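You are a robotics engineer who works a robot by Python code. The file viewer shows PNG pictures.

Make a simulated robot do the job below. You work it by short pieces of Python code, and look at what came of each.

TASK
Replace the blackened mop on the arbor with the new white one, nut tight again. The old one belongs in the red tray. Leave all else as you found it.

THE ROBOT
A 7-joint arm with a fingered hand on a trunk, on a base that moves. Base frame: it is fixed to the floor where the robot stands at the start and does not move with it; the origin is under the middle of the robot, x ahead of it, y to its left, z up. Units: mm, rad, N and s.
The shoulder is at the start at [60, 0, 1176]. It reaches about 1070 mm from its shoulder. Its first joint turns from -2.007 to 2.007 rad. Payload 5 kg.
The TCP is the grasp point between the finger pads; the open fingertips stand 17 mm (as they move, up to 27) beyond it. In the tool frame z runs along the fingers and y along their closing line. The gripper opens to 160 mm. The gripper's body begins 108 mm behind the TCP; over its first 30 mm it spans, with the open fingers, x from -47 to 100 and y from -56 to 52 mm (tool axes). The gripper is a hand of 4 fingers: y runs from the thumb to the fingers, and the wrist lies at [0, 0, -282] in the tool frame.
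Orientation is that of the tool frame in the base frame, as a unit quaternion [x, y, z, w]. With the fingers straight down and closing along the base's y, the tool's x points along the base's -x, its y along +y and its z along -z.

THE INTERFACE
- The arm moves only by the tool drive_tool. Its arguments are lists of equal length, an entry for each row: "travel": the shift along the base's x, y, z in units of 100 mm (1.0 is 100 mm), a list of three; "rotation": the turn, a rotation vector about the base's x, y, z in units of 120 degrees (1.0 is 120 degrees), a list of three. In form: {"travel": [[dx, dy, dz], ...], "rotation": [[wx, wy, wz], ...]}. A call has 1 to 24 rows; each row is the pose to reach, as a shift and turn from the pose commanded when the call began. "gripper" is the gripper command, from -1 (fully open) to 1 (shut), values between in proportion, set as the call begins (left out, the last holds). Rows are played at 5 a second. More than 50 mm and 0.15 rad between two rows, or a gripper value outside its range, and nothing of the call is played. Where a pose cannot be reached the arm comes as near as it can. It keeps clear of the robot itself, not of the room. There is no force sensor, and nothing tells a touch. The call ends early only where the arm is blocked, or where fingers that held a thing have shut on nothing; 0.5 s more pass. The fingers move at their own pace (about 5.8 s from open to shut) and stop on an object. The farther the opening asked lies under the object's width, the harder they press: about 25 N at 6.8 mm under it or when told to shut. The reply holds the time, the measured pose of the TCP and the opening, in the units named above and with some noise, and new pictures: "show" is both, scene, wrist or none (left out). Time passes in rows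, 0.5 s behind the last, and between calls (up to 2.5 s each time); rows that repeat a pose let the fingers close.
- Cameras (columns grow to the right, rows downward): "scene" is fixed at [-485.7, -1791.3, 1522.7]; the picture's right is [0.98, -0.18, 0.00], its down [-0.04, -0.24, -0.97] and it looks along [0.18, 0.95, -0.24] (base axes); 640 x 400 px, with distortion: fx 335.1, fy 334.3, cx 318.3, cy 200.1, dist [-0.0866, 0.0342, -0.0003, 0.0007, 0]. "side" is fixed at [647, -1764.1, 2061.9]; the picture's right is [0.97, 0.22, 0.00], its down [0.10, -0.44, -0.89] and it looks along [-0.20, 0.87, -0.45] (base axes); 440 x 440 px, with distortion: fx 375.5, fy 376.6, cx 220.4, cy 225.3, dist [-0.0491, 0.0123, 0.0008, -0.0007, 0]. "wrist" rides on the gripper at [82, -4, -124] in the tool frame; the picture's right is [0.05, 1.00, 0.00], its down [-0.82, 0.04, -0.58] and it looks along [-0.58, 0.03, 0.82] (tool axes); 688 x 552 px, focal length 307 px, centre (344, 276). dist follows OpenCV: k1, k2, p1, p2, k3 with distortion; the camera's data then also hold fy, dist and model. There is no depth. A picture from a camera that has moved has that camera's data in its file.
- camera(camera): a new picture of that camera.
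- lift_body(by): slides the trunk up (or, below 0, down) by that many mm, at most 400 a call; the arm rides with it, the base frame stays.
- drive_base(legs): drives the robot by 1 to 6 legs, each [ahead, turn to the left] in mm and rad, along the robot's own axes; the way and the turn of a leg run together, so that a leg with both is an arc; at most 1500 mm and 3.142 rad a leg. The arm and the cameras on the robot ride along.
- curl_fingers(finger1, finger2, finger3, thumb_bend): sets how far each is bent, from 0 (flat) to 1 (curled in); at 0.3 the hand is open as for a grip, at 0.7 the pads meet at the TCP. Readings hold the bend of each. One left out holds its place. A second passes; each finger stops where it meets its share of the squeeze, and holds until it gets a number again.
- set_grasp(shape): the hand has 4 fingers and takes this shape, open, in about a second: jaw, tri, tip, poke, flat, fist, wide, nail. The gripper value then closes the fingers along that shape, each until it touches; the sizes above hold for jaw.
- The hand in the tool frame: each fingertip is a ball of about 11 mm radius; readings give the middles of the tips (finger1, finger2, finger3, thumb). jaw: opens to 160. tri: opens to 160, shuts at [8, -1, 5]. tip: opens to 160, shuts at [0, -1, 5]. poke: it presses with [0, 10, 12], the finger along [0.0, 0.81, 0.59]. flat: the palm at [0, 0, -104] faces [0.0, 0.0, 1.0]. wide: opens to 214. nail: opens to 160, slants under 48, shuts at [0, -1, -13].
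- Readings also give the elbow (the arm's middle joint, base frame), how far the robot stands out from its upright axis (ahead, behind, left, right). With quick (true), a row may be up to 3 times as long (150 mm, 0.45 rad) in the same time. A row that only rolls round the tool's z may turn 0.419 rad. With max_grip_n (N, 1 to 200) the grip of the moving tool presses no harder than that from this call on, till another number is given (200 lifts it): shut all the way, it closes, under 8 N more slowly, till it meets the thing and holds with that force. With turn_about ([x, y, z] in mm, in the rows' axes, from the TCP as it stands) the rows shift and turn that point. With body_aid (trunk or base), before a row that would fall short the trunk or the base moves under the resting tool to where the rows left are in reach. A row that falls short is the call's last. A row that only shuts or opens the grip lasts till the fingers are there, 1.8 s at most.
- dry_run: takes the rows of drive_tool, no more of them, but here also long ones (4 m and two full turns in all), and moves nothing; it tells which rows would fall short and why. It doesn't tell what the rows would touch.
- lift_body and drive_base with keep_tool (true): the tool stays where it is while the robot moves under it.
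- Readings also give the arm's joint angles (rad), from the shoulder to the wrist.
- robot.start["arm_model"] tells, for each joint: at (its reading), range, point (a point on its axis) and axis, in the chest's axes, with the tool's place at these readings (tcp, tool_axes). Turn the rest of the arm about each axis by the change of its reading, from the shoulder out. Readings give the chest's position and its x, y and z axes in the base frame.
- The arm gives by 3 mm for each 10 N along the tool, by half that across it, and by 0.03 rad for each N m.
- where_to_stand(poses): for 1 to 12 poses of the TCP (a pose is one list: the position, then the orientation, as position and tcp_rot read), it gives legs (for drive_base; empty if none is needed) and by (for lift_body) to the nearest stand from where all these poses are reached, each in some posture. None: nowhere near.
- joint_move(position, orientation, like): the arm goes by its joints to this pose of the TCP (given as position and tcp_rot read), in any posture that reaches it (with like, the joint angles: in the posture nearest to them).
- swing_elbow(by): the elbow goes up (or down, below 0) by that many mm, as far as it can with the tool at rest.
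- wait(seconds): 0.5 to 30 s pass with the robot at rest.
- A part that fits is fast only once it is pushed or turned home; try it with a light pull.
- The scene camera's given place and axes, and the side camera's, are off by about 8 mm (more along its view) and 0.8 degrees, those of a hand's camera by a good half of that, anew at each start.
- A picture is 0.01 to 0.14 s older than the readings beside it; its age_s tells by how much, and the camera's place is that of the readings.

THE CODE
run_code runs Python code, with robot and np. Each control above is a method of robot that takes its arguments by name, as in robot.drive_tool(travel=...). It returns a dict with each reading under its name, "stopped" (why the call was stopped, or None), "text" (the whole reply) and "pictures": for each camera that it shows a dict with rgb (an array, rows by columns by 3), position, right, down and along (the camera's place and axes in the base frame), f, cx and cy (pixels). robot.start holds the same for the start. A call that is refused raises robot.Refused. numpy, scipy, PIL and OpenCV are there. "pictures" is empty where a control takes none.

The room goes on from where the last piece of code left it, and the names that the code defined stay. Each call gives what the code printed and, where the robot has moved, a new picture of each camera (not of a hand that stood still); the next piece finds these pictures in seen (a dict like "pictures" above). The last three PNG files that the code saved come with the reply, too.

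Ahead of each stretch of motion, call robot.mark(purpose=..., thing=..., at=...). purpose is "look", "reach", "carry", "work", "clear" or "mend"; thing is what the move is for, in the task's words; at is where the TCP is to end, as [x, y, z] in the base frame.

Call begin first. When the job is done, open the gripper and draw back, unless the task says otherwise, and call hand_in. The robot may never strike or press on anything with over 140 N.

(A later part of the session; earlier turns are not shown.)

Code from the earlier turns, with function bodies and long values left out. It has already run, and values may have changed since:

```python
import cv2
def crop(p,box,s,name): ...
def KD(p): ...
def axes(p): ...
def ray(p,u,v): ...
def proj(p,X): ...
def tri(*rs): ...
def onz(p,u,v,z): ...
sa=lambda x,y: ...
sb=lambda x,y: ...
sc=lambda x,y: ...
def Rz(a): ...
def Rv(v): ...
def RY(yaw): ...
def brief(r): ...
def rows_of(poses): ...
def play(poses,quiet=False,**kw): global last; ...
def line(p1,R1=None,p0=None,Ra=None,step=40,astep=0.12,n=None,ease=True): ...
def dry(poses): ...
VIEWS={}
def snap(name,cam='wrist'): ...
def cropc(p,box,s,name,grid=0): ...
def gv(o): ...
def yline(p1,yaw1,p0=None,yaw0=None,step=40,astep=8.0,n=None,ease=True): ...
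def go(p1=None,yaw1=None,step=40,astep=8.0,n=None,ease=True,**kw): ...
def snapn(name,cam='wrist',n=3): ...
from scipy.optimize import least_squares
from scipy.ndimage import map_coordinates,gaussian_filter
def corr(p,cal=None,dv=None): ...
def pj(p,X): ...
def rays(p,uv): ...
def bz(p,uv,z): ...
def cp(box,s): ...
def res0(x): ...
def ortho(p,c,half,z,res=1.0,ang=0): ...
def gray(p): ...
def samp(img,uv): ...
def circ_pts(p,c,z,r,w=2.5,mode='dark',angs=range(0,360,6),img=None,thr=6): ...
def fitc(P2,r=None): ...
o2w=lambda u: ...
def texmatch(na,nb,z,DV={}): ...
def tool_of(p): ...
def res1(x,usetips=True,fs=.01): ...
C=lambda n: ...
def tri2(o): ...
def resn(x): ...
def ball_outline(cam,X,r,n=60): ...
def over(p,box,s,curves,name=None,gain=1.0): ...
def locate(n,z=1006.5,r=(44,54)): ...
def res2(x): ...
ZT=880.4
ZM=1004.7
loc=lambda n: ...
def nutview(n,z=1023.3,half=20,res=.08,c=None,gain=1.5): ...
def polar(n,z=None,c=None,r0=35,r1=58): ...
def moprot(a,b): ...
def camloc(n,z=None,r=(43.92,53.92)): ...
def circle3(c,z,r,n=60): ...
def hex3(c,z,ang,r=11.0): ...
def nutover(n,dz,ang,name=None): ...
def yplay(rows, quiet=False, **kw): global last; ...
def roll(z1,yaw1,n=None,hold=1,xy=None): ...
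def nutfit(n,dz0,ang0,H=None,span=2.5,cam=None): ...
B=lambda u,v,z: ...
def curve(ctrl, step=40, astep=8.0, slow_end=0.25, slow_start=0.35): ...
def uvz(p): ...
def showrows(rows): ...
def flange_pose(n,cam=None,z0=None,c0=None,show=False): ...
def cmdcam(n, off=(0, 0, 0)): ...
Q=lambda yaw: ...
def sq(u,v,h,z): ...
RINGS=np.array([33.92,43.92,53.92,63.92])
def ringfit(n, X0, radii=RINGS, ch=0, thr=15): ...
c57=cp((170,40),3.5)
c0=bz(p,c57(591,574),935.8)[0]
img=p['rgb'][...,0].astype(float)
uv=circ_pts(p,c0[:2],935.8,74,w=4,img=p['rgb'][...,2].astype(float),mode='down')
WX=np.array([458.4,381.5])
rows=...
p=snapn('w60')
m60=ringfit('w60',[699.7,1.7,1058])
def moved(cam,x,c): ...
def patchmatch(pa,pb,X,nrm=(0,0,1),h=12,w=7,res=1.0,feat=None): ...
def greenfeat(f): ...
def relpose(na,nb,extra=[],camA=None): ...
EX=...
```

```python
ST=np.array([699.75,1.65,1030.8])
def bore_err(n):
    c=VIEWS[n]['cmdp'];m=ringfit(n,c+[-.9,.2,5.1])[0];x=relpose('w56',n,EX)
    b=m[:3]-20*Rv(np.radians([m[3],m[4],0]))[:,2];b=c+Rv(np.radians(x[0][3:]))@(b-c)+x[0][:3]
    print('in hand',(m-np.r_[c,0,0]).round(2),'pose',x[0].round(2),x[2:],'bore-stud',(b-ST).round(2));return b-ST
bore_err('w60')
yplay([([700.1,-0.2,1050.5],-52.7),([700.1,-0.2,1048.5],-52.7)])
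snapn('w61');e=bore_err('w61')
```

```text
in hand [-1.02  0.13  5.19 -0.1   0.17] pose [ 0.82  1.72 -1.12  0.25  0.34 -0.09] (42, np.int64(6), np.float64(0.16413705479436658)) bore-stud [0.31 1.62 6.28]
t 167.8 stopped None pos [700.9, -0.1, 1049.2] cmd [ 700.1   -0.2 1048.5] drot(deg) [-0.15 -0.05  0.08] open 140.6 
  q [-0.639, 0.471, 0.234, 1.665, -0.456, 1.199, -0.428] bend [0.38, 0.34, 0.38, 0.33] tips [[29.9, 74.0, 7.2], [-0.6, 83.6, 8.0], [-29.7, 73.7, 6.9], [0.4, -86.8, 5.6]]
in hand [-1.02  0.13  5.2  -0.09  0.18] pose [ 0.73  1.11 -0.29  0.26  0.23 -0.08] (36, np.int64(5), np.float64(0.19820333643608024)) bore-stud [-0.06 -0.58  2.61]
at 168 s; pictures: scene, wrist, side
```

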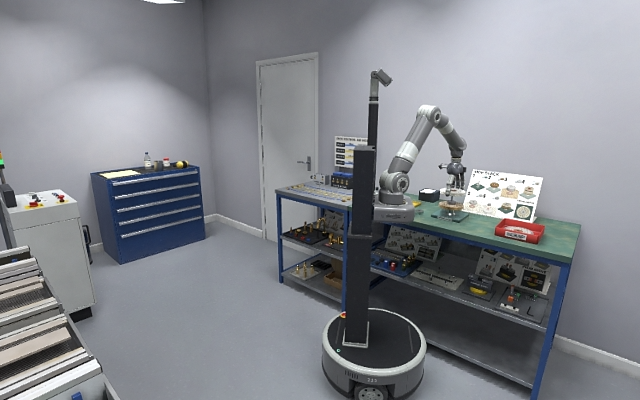

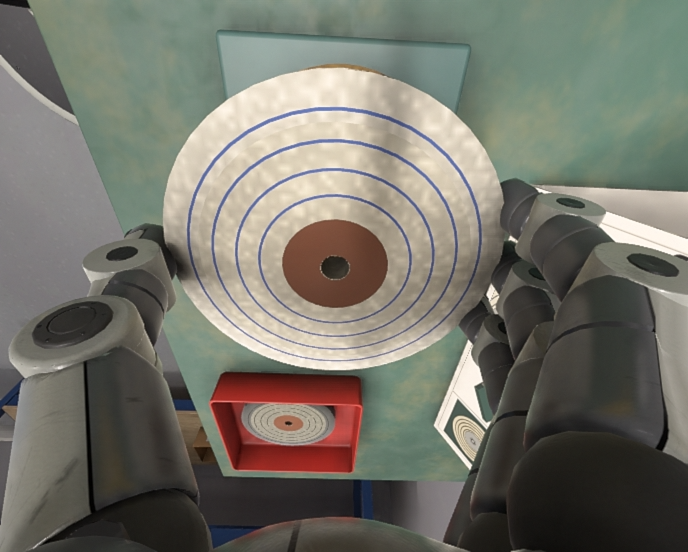

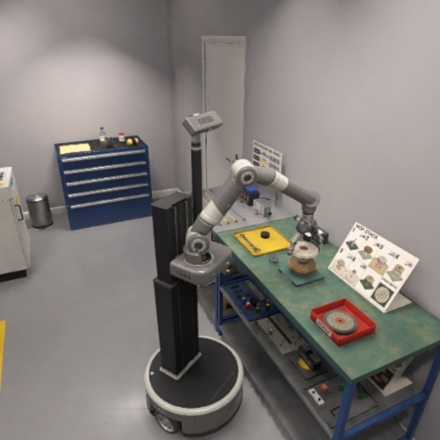

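```python
XY=np.array([700.15,0.25])
yplay([(np.r_[XY,z],-52.7) for z in (1046.5,1044.5,1042.5,1040)])
snapn('w62');e=bore_err('w62')
```

```text
t 169.0 stopped None pos [700.0, -0.8, 1040.0] cmd [ 700.2    0.2 1040. ] drot(deg) [-0.2  -0.15  0.08] open 140.6 
  q [-0.639, 0.48, 0.232, 1.676, -0.452, 1.175, -0.415] bend [0.38, 0.34, 0.39, 0.33] tips [[29.9, 74.0, 7.2], [0.0, 81.8, 7.5], [-30.8, 72.9, 7.1], [0.5, -87.9, 4.9]]
in hand [-1.61 -0.26  5.06 -0.6  -0.25] pose [ 0.04  1.39 -0.77  0.22  0.21 -0.07] (36, np.int64(4), np.float64(0.1946156370445351)) bore-stud [-1.14 -0.41 -6.5 ]
at 169 s; pictures: scene, wrist, side
```

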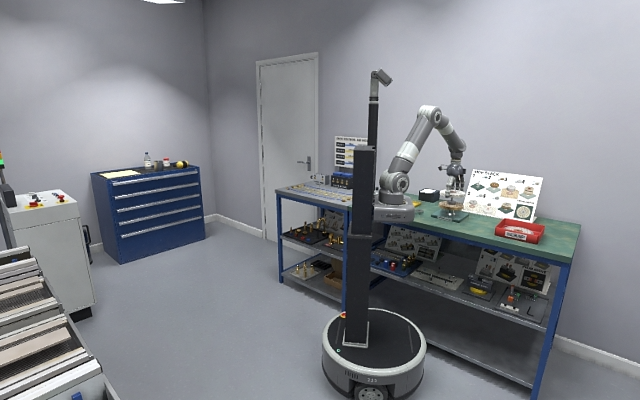

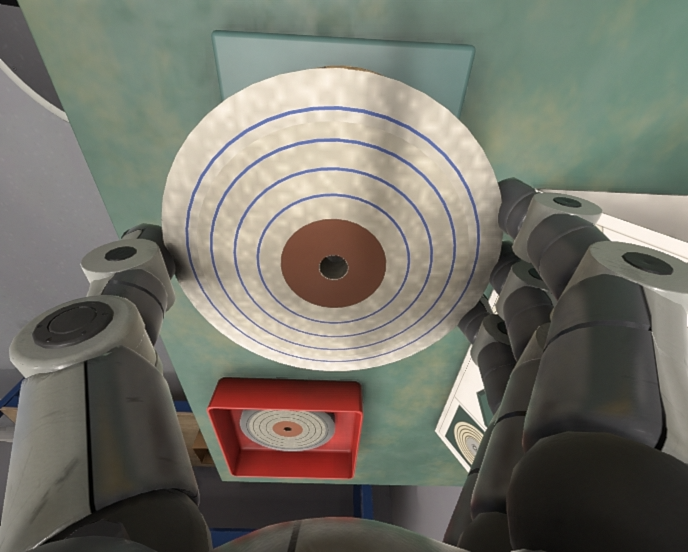

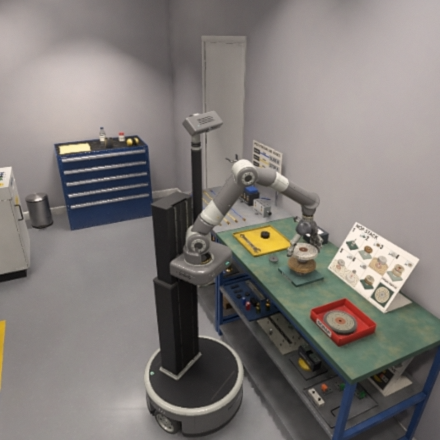

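```python
XY=np.array([699.9,0.25])
yplay([(np.r_[XY,z],-52.7) for z in (1036,1030,1023,1017)])
p=snapn('w63');e=bore_err('w63');cropc(p,(280,215,400,325),8,'a.png')
if abs(e[2]-(1017-1046.3))<2:
    yplay([(np.r_[XY,z],-52.7) for z in (1011,1005,1001,999,997.5)])
    p=snapn('w64');e=bore_err('w64');cropc(p,(280,215,400,325),8,'b.png')
    cropc(VIEWS['w49'],(280,215,400,325),8,'c.png')
```

```text
t 170.0 stopped None pos [701.2, 0.8, 1016.4] cmd [ 699.9    0.2 1017. ] drot(deg) [-0.2  -0.15  0.08] open 140.5 
  q [-0.642, 0.51, 0.23, 1.693, -0.445, 1.121, -0.389] bend [0.38, 0.34, 0.39, 0.33] tips [[30.3, 72.8, 7.1], [0.0, 81.8, 7.5], [-30.8, 72.9, 7.1], [0.5, -87.9, 4.9]]
in hand [-1.6  -0.33  5.05 -0.65 -0.28] pose [ 0.53  2.13 -0.22  0.14  0.19 -0.08] (40, np.int64(5), np.float64(0.1945376651738684)) bore-stud [ -0.87   0.21 -28.96]
t 171.2 stopped None pos [700.2, 1.9, 1000.9] cmd [699.9   0.2 997.5] drot(deg) [-0.05 -0.1   0.08] open 140.5 
  q [-0.642, 0.532, 0.229, 1.707, -0.438, 1.075, -0.37] bend [0.38, 0.34, 0.39, 0.33] tips [[30.2, 74.2, 7.0], [0.0, 81.8, 7.5], [-30.8, 72.9, 7.1], [0.5, -87.9, 4.9]]
in hand [-1.55 -0.37  5.22 -0.26 -0.01] pose [ 0.27  2.1   1.93  0.27  0.12 -0.11] (38, np.int64(4), np.float64(0.19066762432643714)) bore-stud [ -1.16   0.32 -46.15]
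at 171 s; pictures: scene, wrist, side, a.png, b.png, c.png
```

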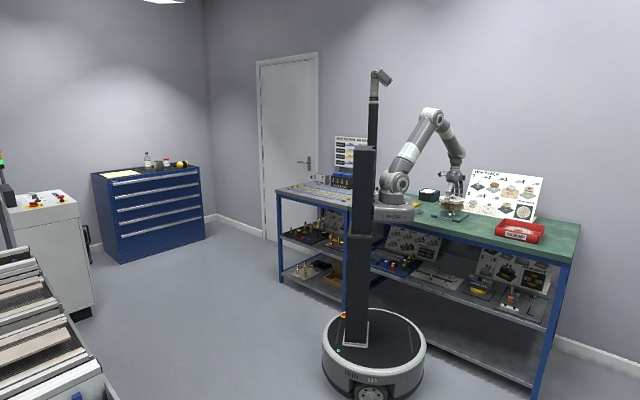

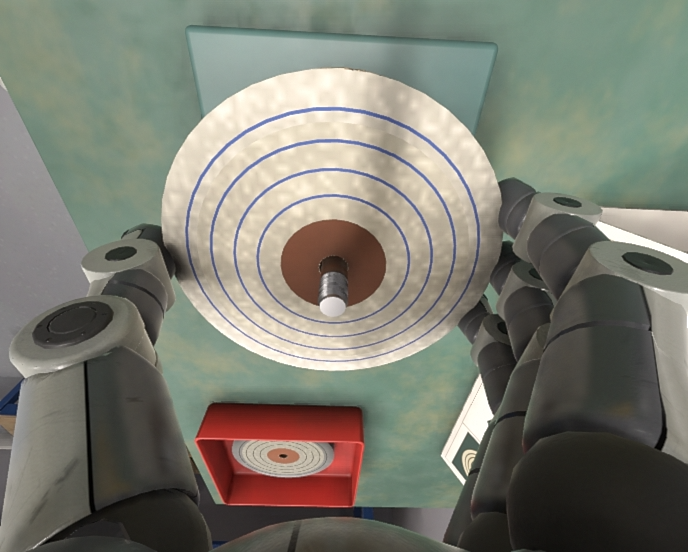

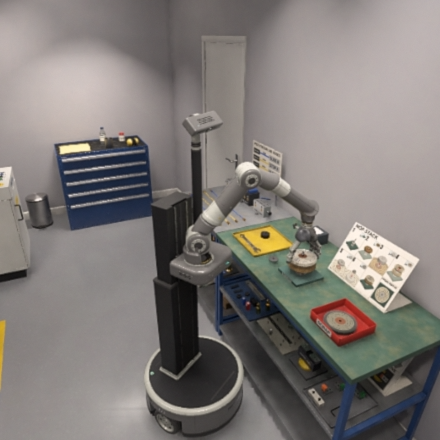

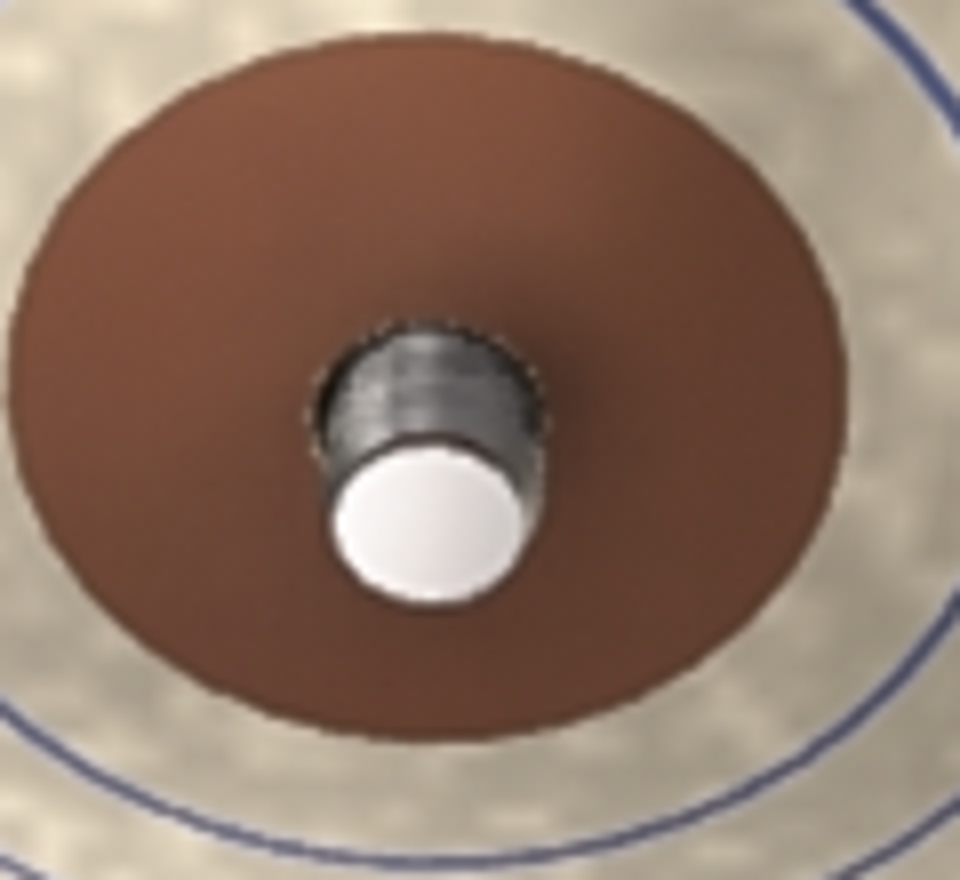

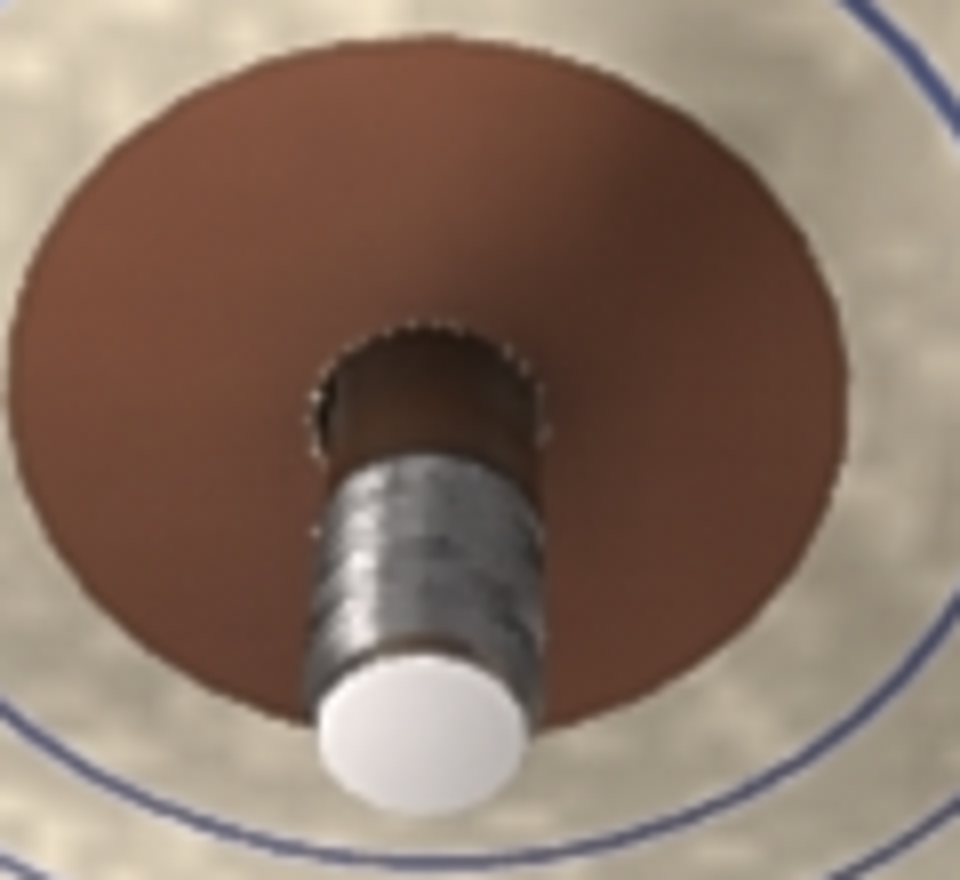

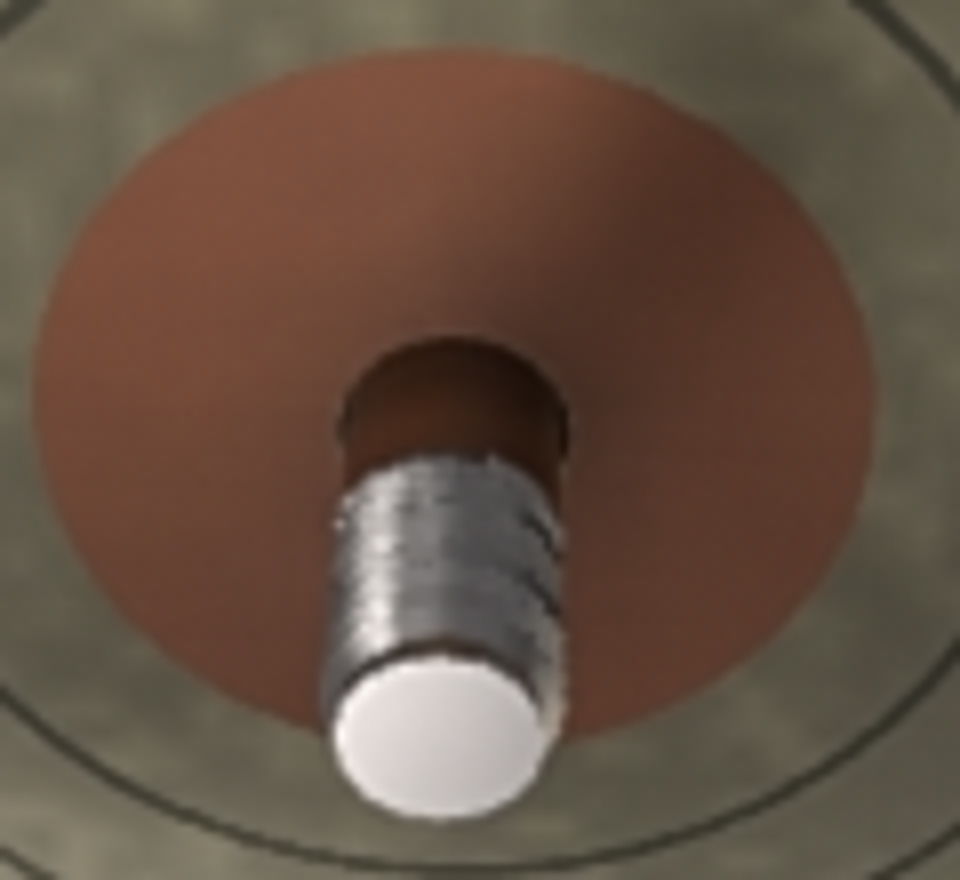

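```python
robot.mark(purpose='clear',thing='new white mop',at=[699.5,0.3,1055])
yplay([(np.r_[XY-[.5,0],z],-52.7) for z in (999,1000,1008,1025,1043,1055)],gripper=-1.0,quiet=True)
p=snapn('w65');print(ringfit('w65',[*XY,ZM]));cropc(p,(280,160,400,270),8,'a.png')
FX=B(-64.6,181.5,0)[:2]
robot.mark(purpose='reach',thing='flange washer',at=[*FX.round(1).tolist(),896.5])
last=robot.set_grasp(shape='nail')
rows=curve([(B(-64.6,181.5,1058),-52.7),(B(-64.6,181.5,1010),-52.7),(B(-64.6,181.5,925),-52.7)],step=26,slow_end=.3);showrows(rows)
yplay(rows,gripper=gv(66))
p=snapn('w66');cropc(p,(170,120,520,350),4,'b.png')
def flangefit(n,X0,excl=True):
    p=cmdcam(n);im=p['rgb'].astype(float)[...,0];c=np.array(X0[:2],float);z=X0[2];yaw=np.degrees(np.arctan2(-VIEWS[n]['cmdR'][1,0],-VIEWS[n]['cmdR'][0,0]))
    angs=[a+yaw for a in range(0,360,3) if not(excl and (50<a<118 or 242<a<310))]
    for w in (6,3,1.5):
        uv=circ_pts(p,c,z,29.1,w=w,mode='down',img=im,angs=angs,thr=20)
        x,f=fitc(bz(p,uv,z));k=29.09/x[2];X=p['position']+(np.r_[x[:2],z]-p['position'])*k;c=X[:2];z=X[2]
    return X,len(uv),np.median(abs(f)).round(3)
print(flangefit('w47',[*FX,900.4],False),flangefit('w66',[*FX,900.4]),FX)
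```

```text
(array([ 699.319,   -0.662, 1005.1  ,    0.175,    0.146]), 360, np.float64(0.032))
14 [(-4, 9, 1055, -53), (-10, 26, 1055, -53), (-19, 51, 1055, -53), (-27, 75, 1055, -53), (-36, 100, 1054, -53), (-44, 124, 1052, -53), (-53, 148, 1050, -53), (-61, 172, 1044, -53), (-65, 182, 1023, -53), (-65, 182, 997, -53), (-65, 182, 971, -53), (-65, 182, 948, -53), (-65, 182, 933, -53), (-65, 182, 925, -53)]
t 177.0 stopped None pos [540.6, 106.0, 923.1] cmd [539.5 105.6 925. ] drot(deg) [-0.2  -0.15  0.08] open 65.5 
  q [-0.918, 0.527, 0.29, 1.977, -0.44, 0.782, 0.143] bend [0.01, 0.54, 0.02, 0.47] tips [[30.4, 125.0, -15.3], [0.0, 43.4, 2.1], [-30.1, 123.1, -15.2], [0.5, -44.5, -0.4]]
(array([541.315, 105.883, 898.756]), 120, np.float64(0.049)) (array([539.686, 105.591, 900.908]), 74, np.float64(0.055)) [539.526 105.582]
at 177 s; pictures: scene, wrist, side, a.png, b.png
```

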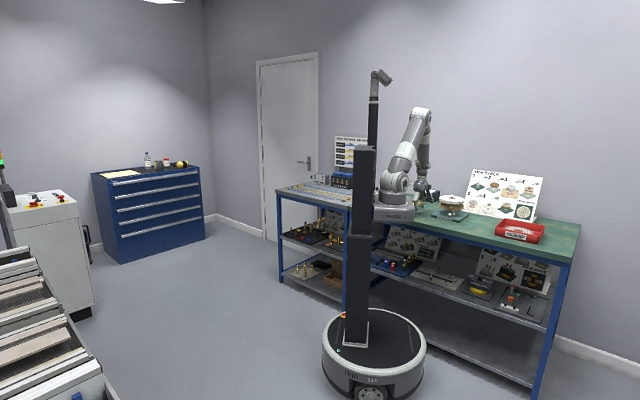

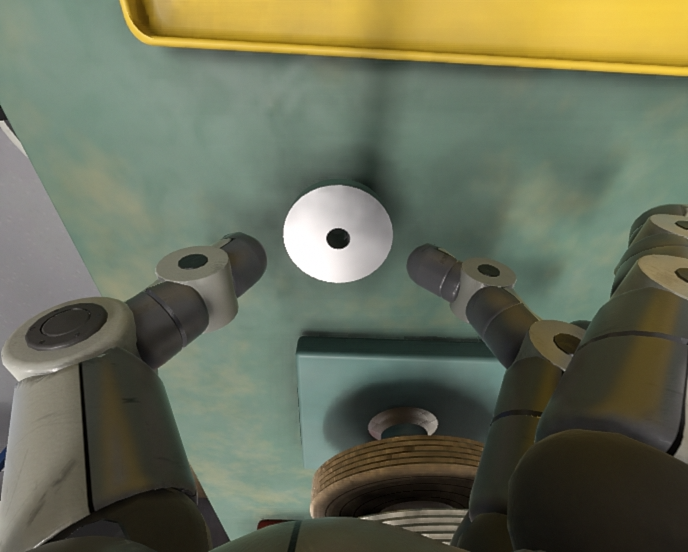

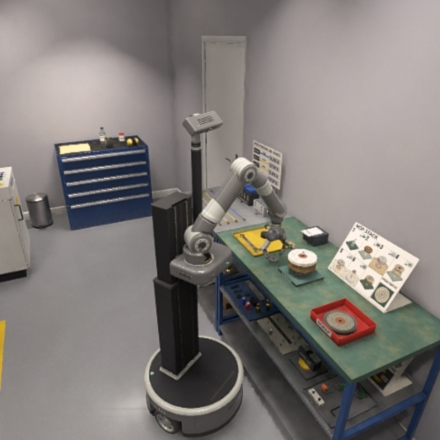

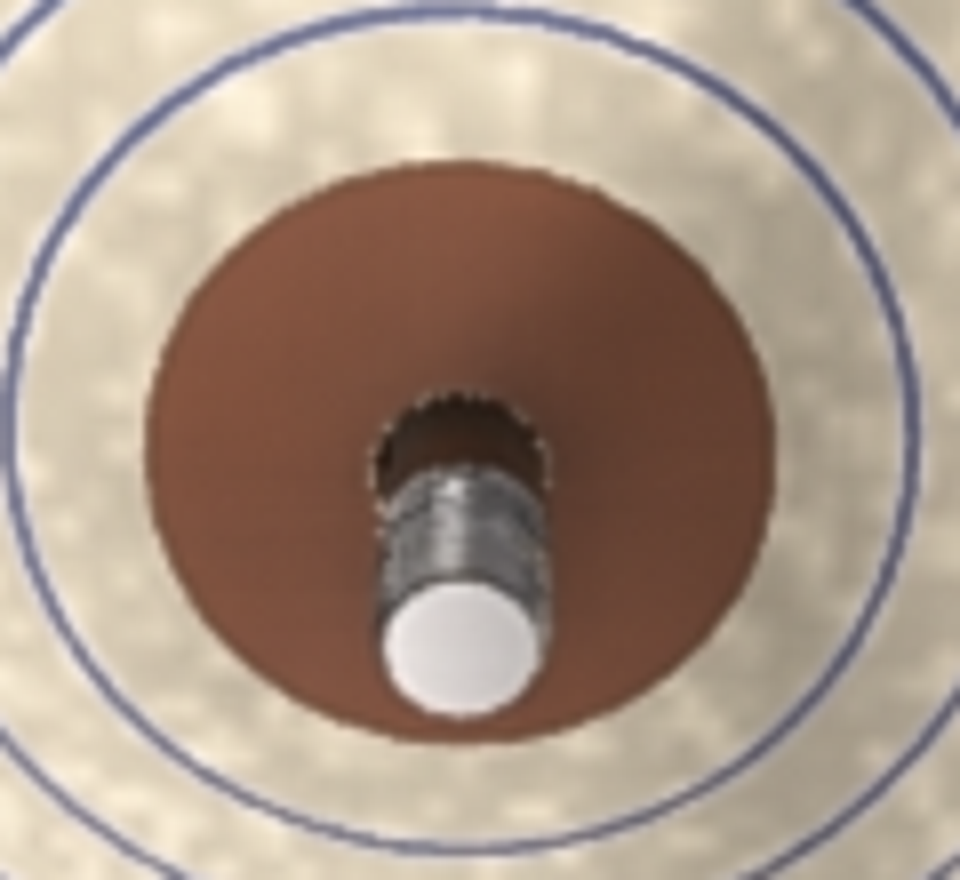

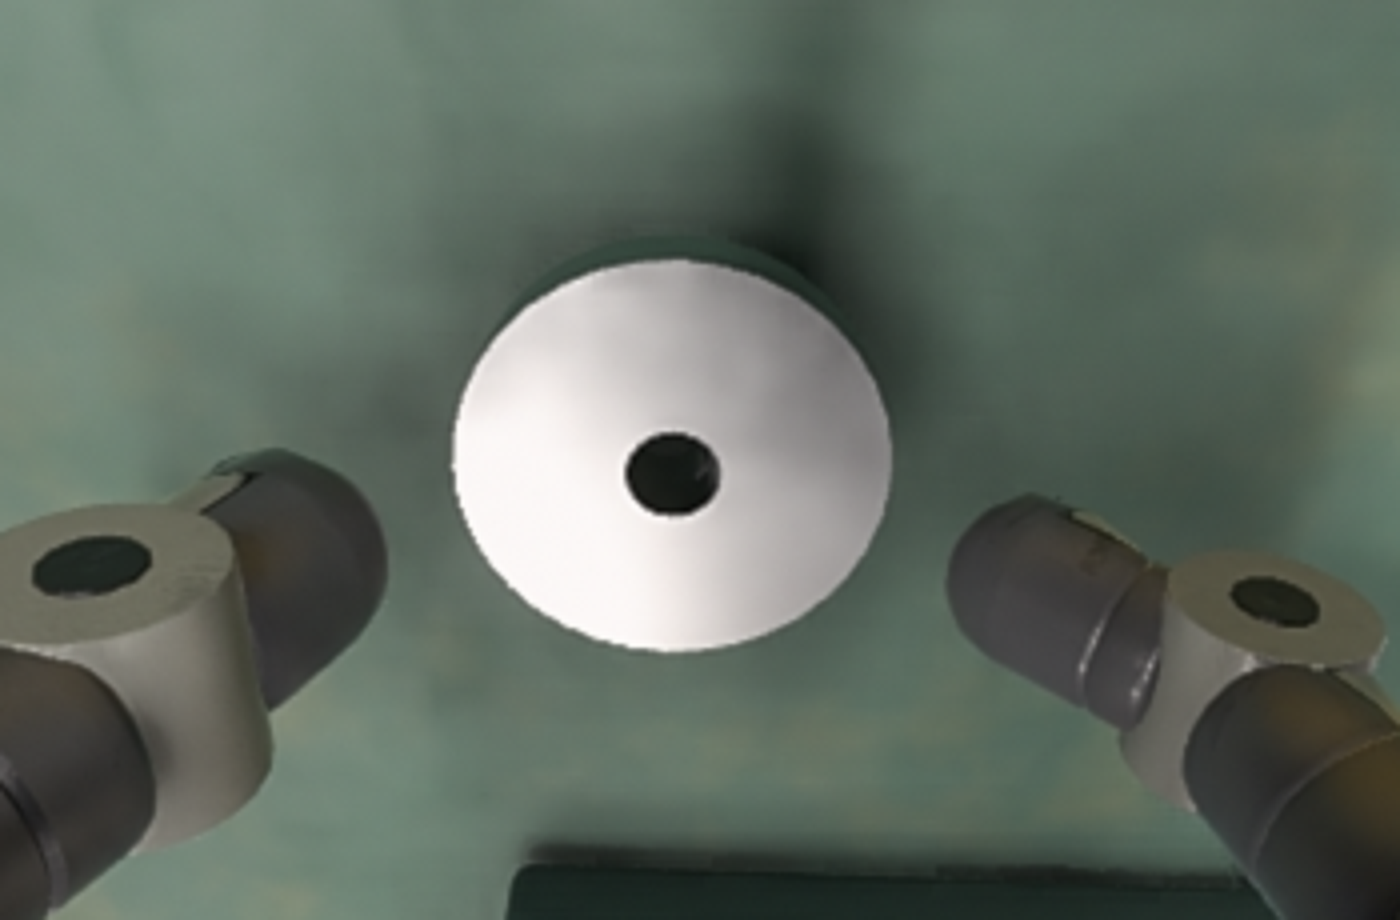

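```python
FX=np.array([539.6,105.6])
yplay([(np.r_[FX,z],-52.7) for z in (922,918,914,910,906,902.5,900.3)],gripper=gv(60),quiet=True)
yplay([(np.r_[FX,z],-52.7) for z in (898.8,897.5,896.8,896.8)],gripper=1.0,max_grip_n=5)
p=snapn('w67');cropc(p,(170,150,520,380),4,'b.png');print(flangefit('w67',[*FX,900.9]),flangefit('w45',VIEWS['w45']['cmdp']+[0,0,3])[0]-VIEWS['w45']['cmdp'])
```

```text
t 179.9 stopped None pos [540.9, 106.6, 897.1] cmd [539.6 105.6 896.8] drot(deg) [-0.2  -0.15  0.08] open 45.2 
  q [-0.932, 0.579, 0.272, 1.979, -0.447, 0.717, 0.182] bend [0.05, 0.64, 0.06, 0.46] tips [[30.5, 120.6, -11.9], [-0.2, 30.6, -11.6], [-30.0, 120.3, -10.8], [0.4, -38.0, -11.6]]
(array([538.207, 103.619, 899.696]), 74, np.float64(0.09)) [0.415 0.131 2.465]
at 180 s; pictures: scene, wrist, side, b.png
```

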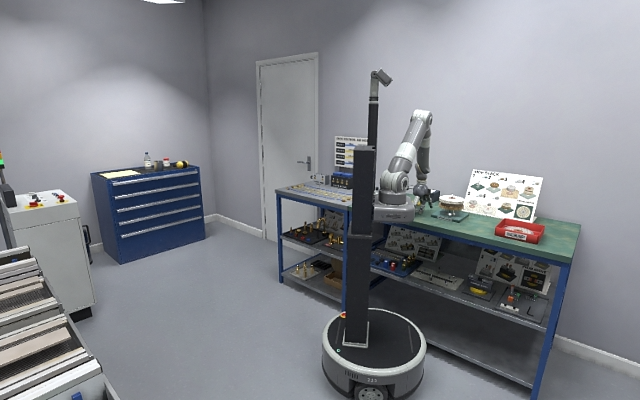

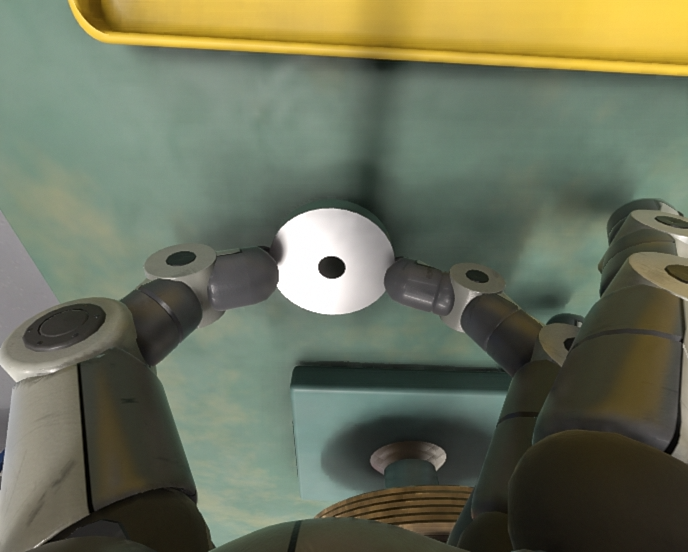

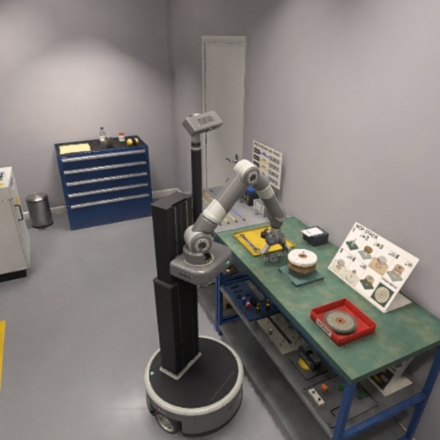

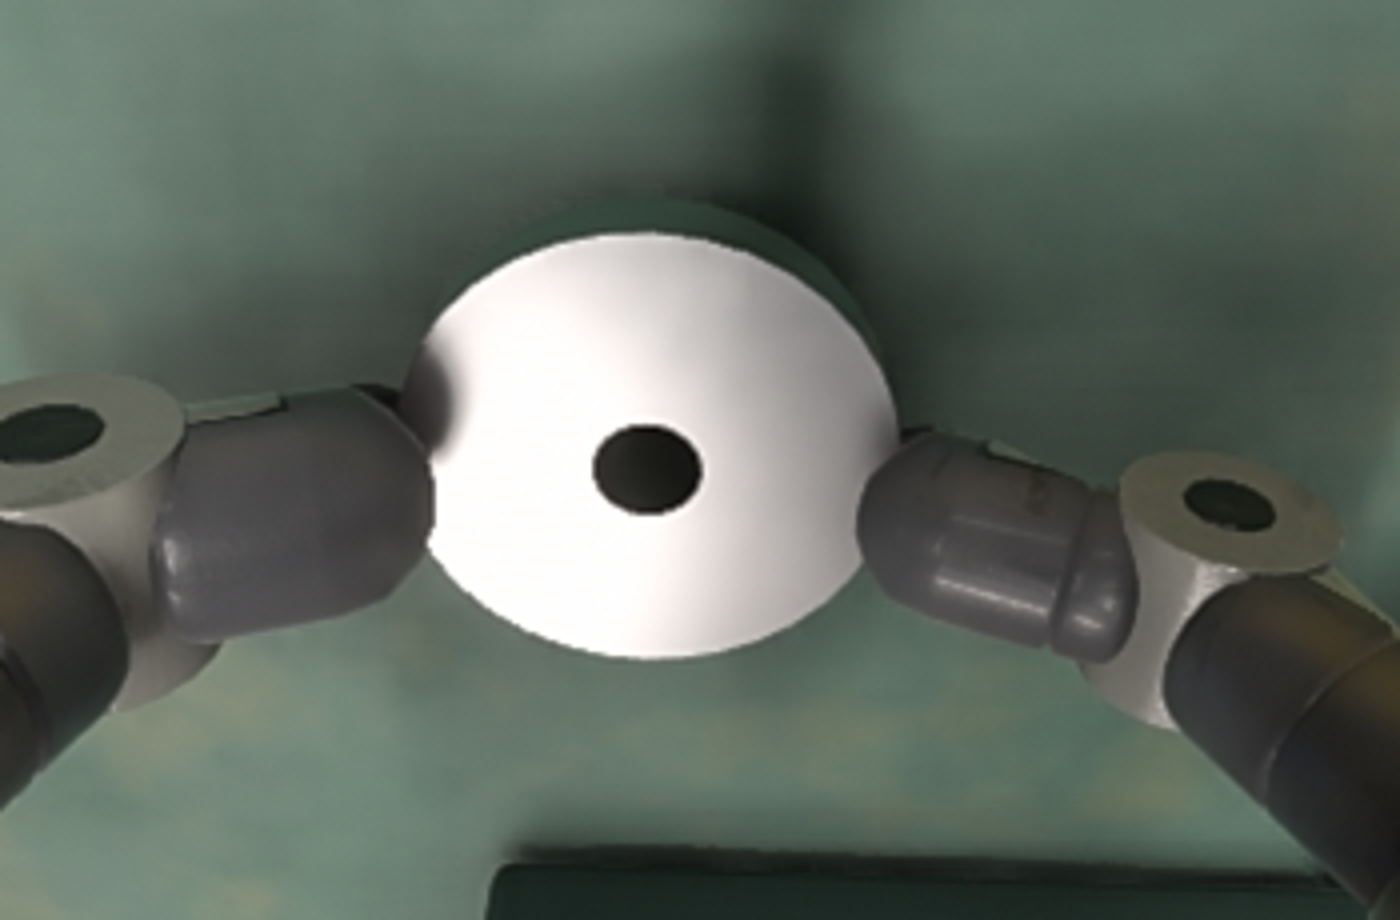

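```python
robot.mark(purpose='carry',thing='flange washer',at=[700.5,1,1012])
yplay([(np.r_[FX,z],-52.7) for z in (897.3,899.5,904,911,920,930)],gripper=1.0,max_grip_n=13)
p=snapn('w68');cropc(p,(170,150,520,380),4,'b.png')
def flange5(n,off=(0,0,2.7)):
    v=VIEWS[n];p=cmdcam(n);X=flangefit(n,v['cmdp']+off)[0];im=p['rgb'].astype(float)[...,0];yaw=np.degrees(np.arctan2(-v['cmdR'][1,0],-v['cmdR'][0,0]))
    angs=[a+yaw for a in range(0,360,3) if not((60<a<112 or 248<a<300))]
    UV=[circ_pts(p,X[:2],X[2],29.1,w=1.5,mode='down',img=im,angs=angs,thr=20),circ_pts(p,X[:2],X[2],6.4,w=1.5,mode='up',img=im,angs=range(0,360,8),thr=20)]
    def res(x):
        nn=Rv(np.radians([x[3],x[4],0]))[:,2];o=[]
        for uv,r in zip(UV,(29.09,x[5])):
            d=rays(p,uv);P=p['position']+d*(((x[:3]-p['position'])@nn)/(d@nn))[:,None];o.append(np.linalg.norm(P-x[:3],axis=1)-r)
        return np.concatenate(o)
    s=least_squares(res,np.r_[X,0,0,6.4],loss='soft_l1',f_scale=.1);return (s.x-np.r_[v['cmdp'],0,0,0]).round(2),np.median(abs(s.fun)).round(3)
for n in ('w45','w67','w68'): print(n,flange5(n))
print(flange5('w66',(0,0,-24)))
```

```text
t 181.6 stopped None pos [540.6, 105.8, 930.2] cmd [539.6 105.6 930. ] drot(deg) [-0.05 -0.1  -0.02] open 44.6 
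  q [-0.915, 0.515, 0.293, 1.976, -0.44, 0.794, 0.136] bend [0.26, 0.64, 0.26, 0.47] tips [[29.7, 95.2, 3.8], [-0.2, 30.6, -11.6], [-30.3, 94.4, 3.6], [0.3, -38.1, -12.3]]
w45 (array([ 0.52,  0.12,  2.38, -0.56,  0.57,  6.37]), np.float64(0.057))
w67 (array([-1.45, -1.92,  3.03,  0.43, -0.4 ,  6.31]), np.float64(0.053))
w68 (array([-1.4 , -2.19,  2.08,  0.15, -0.82,  6.33]), np.float64(0.067))
(array([  0.18,   0.04, -24.08,  -0.04,   0.1 ,   6.3 ]), np.float64(0.048))
at 182 s; pictures: scene, wrist, side, b.png
```

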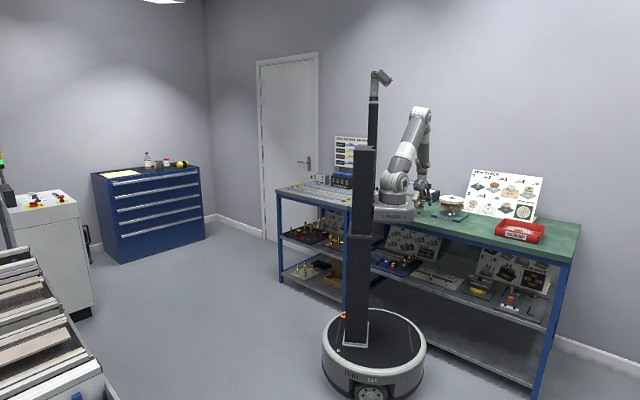

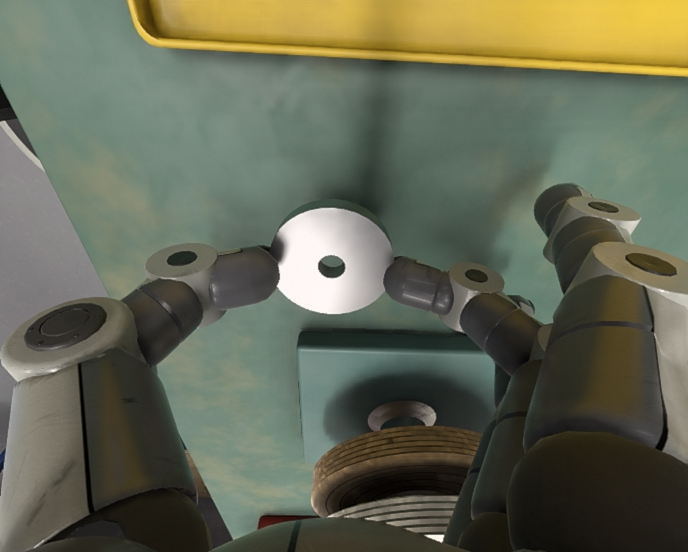

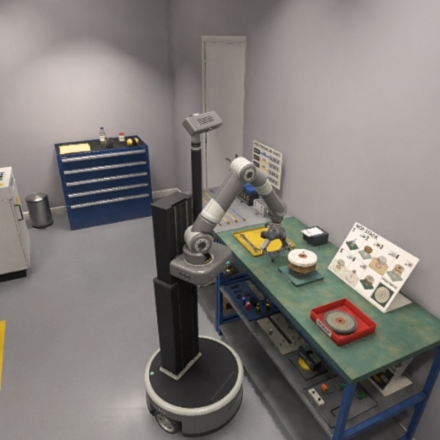

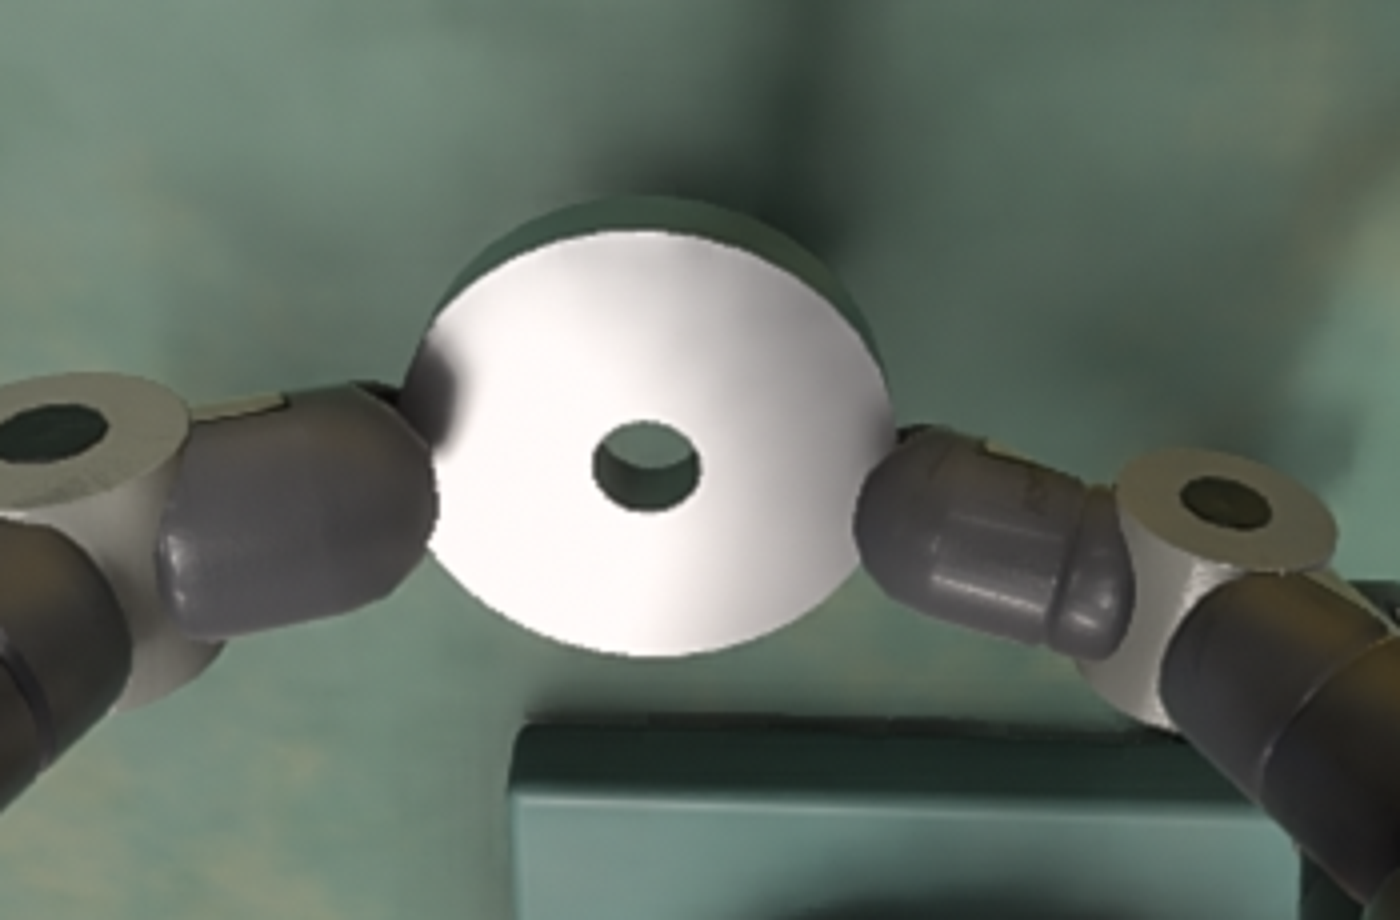

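```python
m65=ringfit('w65',[699.3,-.6,ZM])[0];s65=bz(cmdcam('w65'),cp((280,160),8)(463,650),m65[2]+26.15)[0]
MOFF=(s65-m65[:3]-26.15*Rv(np.radians([m65[3],m65[4],0]))[:,2])[:2];print('stud - mop centre',MOFF)
m64=ringfit('w64',[698.3,0,1002.7])[0];s64=bz(cmdcam('w64'),cp((280,215),8)(423,736),m64[2]+26.15)[0];print((s64-m64[:3]-26.15*Rv(np.radians([m64[3],m64[4],0]))[:,2])[:2])
XY=np.array([699.9,2.3])
rows=curve([(np.r_[FX,1060],-52.7),(B(-20,60,1072),-52.7),(np.r_[XY,1068],-52.7),(np.r_[XY,1043],-52.7)],step=30,slow_end=.22);showrows(rows)
yplay(rows)
def stud_in(n):
    m=ringfit(n,[698.6,0,ZM],RINGS[1:])[0];return m[:3]+26.15*Rv(np.radians([m[3],m[4],0]))[:,2]+np.r_[MOFF,0],m
def fl_err(n):
    f=flange5(n,(-1.4,-2.2,2.2))[0];b=VIEWS[n]['cmdp']+f[:3]-10*Rv(np.radians([f[3],f[4],0]))[:,2];s,m=stud_in(n)
    print('in hand',f,'mop',m.round(2),'bore-stud',(b-s).round(2));return b-s
p=snapn('w69');e=fl_err('w69')
```

```text
stud - mop centre [ 0.834 -0.014]
[ 0.76  -0.236]
13 [(-64, 181, 940, -53), (-64, 180, 961, -53), (-63, 177, 991, -53), (-60, 170, 1020, -53), (-55, 156, 1046, -53), (-47, 134, 1063, -53), (-37, 106, 1067, -53), (-27, 78, 1069, -53), (-16, 50, 1070, -53), (-8, 25, 1069, -53), (-2, 8, 1061, -53), (0, 3, 1050, -53), (0, 2, 1043, -53)]
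t 184.7 stopped None pos [700.0, 3.3, 1042.2] cmd [ 699.9    2.3 1043. ] drot(deg) [-0.1   0.05  0.13] open 43.9 
  q [-0.651, 0.478, 0.223, 1.67, -0.449, 1.183, -0.419] bend [0.27, 0.64, 0.26, 0.47] tips [[29.7, 95.2, 3.8], [0.5, 31.3, -11.2], [-30.3, 94.4, 3.6], [-0.1, -37.2, -12.0]]
in hand [-2.07 -0.91  4.28  1.7   0.84  6.3 ] mop [ 699.18    0.   1005.46    0.19    0.01] bore-stud [-2.34  1.78  5.68]
at 185 s; pictures: scene, wrist, side
```

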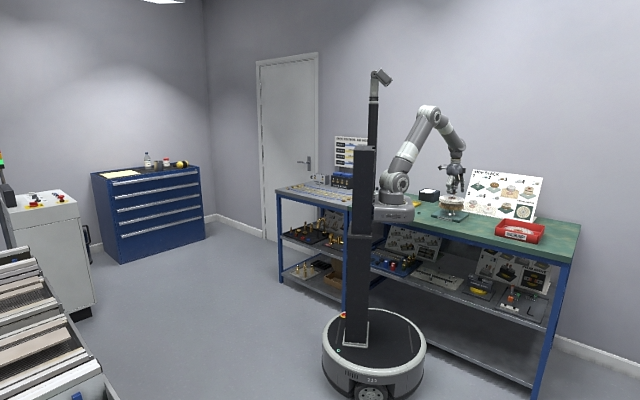

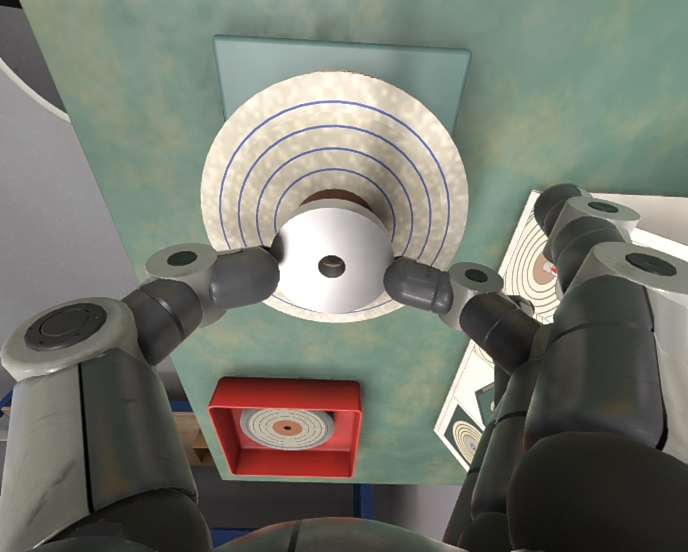

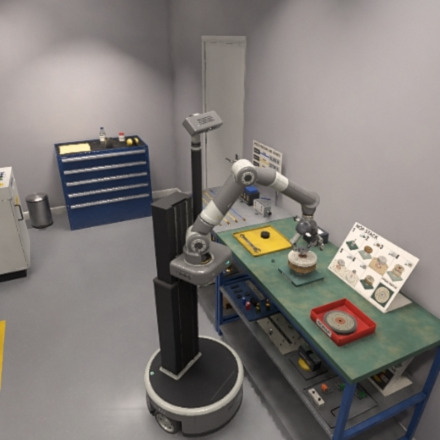

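```python
def hole_in_hand(n,off,r=6.33):
    v=VIEWS[n];p=cmdcam(n);X=v['cmdp']+off
    for w in (2.5,1.5):
        uv=circ_pts(p,X[:2],X[2],r,w=w,mode='up',img=p['rgb'].astype(float)[...,2],angs=range(0,360,6),thr=20);x,f=fitc(bz(p,uv,X[2]));X=np.r_[x[:2],X[2]]
    return X-v['cmdp'],x[2]
print(hole_in_hand('w68',[-1.4,-2.2,2.1]),hole_in_hand('w69',[-1.4,-2.2,2.1]))
MOFF=np.array([0.65,0.05])
def fl_err(n):
    h,r=hole_in_hand(n,[-1.4,-2.2,2.1]);b=VIEWS[n]['cmdp']+h+[.1,0,-10];s,m=stud_in(n)
    print('in hand',h.round(2),round(r,2),'mop',m.round(2),'bore-stud',(b-s).round(2));return b-s
e=fl_err('w69');XY=XY-e[:2];print(XY)
yplay([(np.r_[XY,z],-52.7) for z in (1042,1041)],quiet=True)
snapn('w70');e=fl_err('w70')
if np.linalg.norm(e[:2])<1.0:
    XY=XY-e[:2]*.8
    yplay([(np.r_[XY,z],-52.7) for z in (1039.5,1038,1036)])
    p=snapn('w71');e=fl_err('w71');cropc(p,(170,150,520,380),4,'b.png')
```

```text
(array([-1.403, -2.119,  2.1  ]), np.float64(6.344491636182522)) (array([-1.36, -2.05,  2.1 ]), np.float64(6.358847046317337))
in hand [-1.36 -2.05  2.1 ] 6.36 mop [ 699.18    0.   1005.46    0.19    0.01] bore-stud [-1.2   0.28  3.49]
[701.099   2.018]
in hand [-1.02 -1.55  2.1 ] 6.38 mop [ 698.55    0.38 1004.79    0.14    0.03] bore-stud [0.96 0.09 2.16]
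t 186.4 stopped None pos [701.7, 1.8, 1035.8] cmd [ 700.3    1.9 1036. ] drot(deg) [-0.1   0.05  0.13] open 44.0 
  q [-0.649, 0.487, 0.222, 1.674, -0.445, 1.168, -0.414] bend [0.27, 0.64, 0.27, 0.47] tips [[29.7, 95.2, 3.8], [0.1, 31.5, -10.1], [-29.7, 94.7, 5.7], [-0.1, -37.2, -12.0]]
in hand [-1.07 -1.48  2.1 ] 6.4 mop [ 698.54    0.47 1005.19    0.12    0.03] bore-stud [ 0.16  0.   -3.24]
at 186 s; pictures: scene, wrist, side, b.png
```

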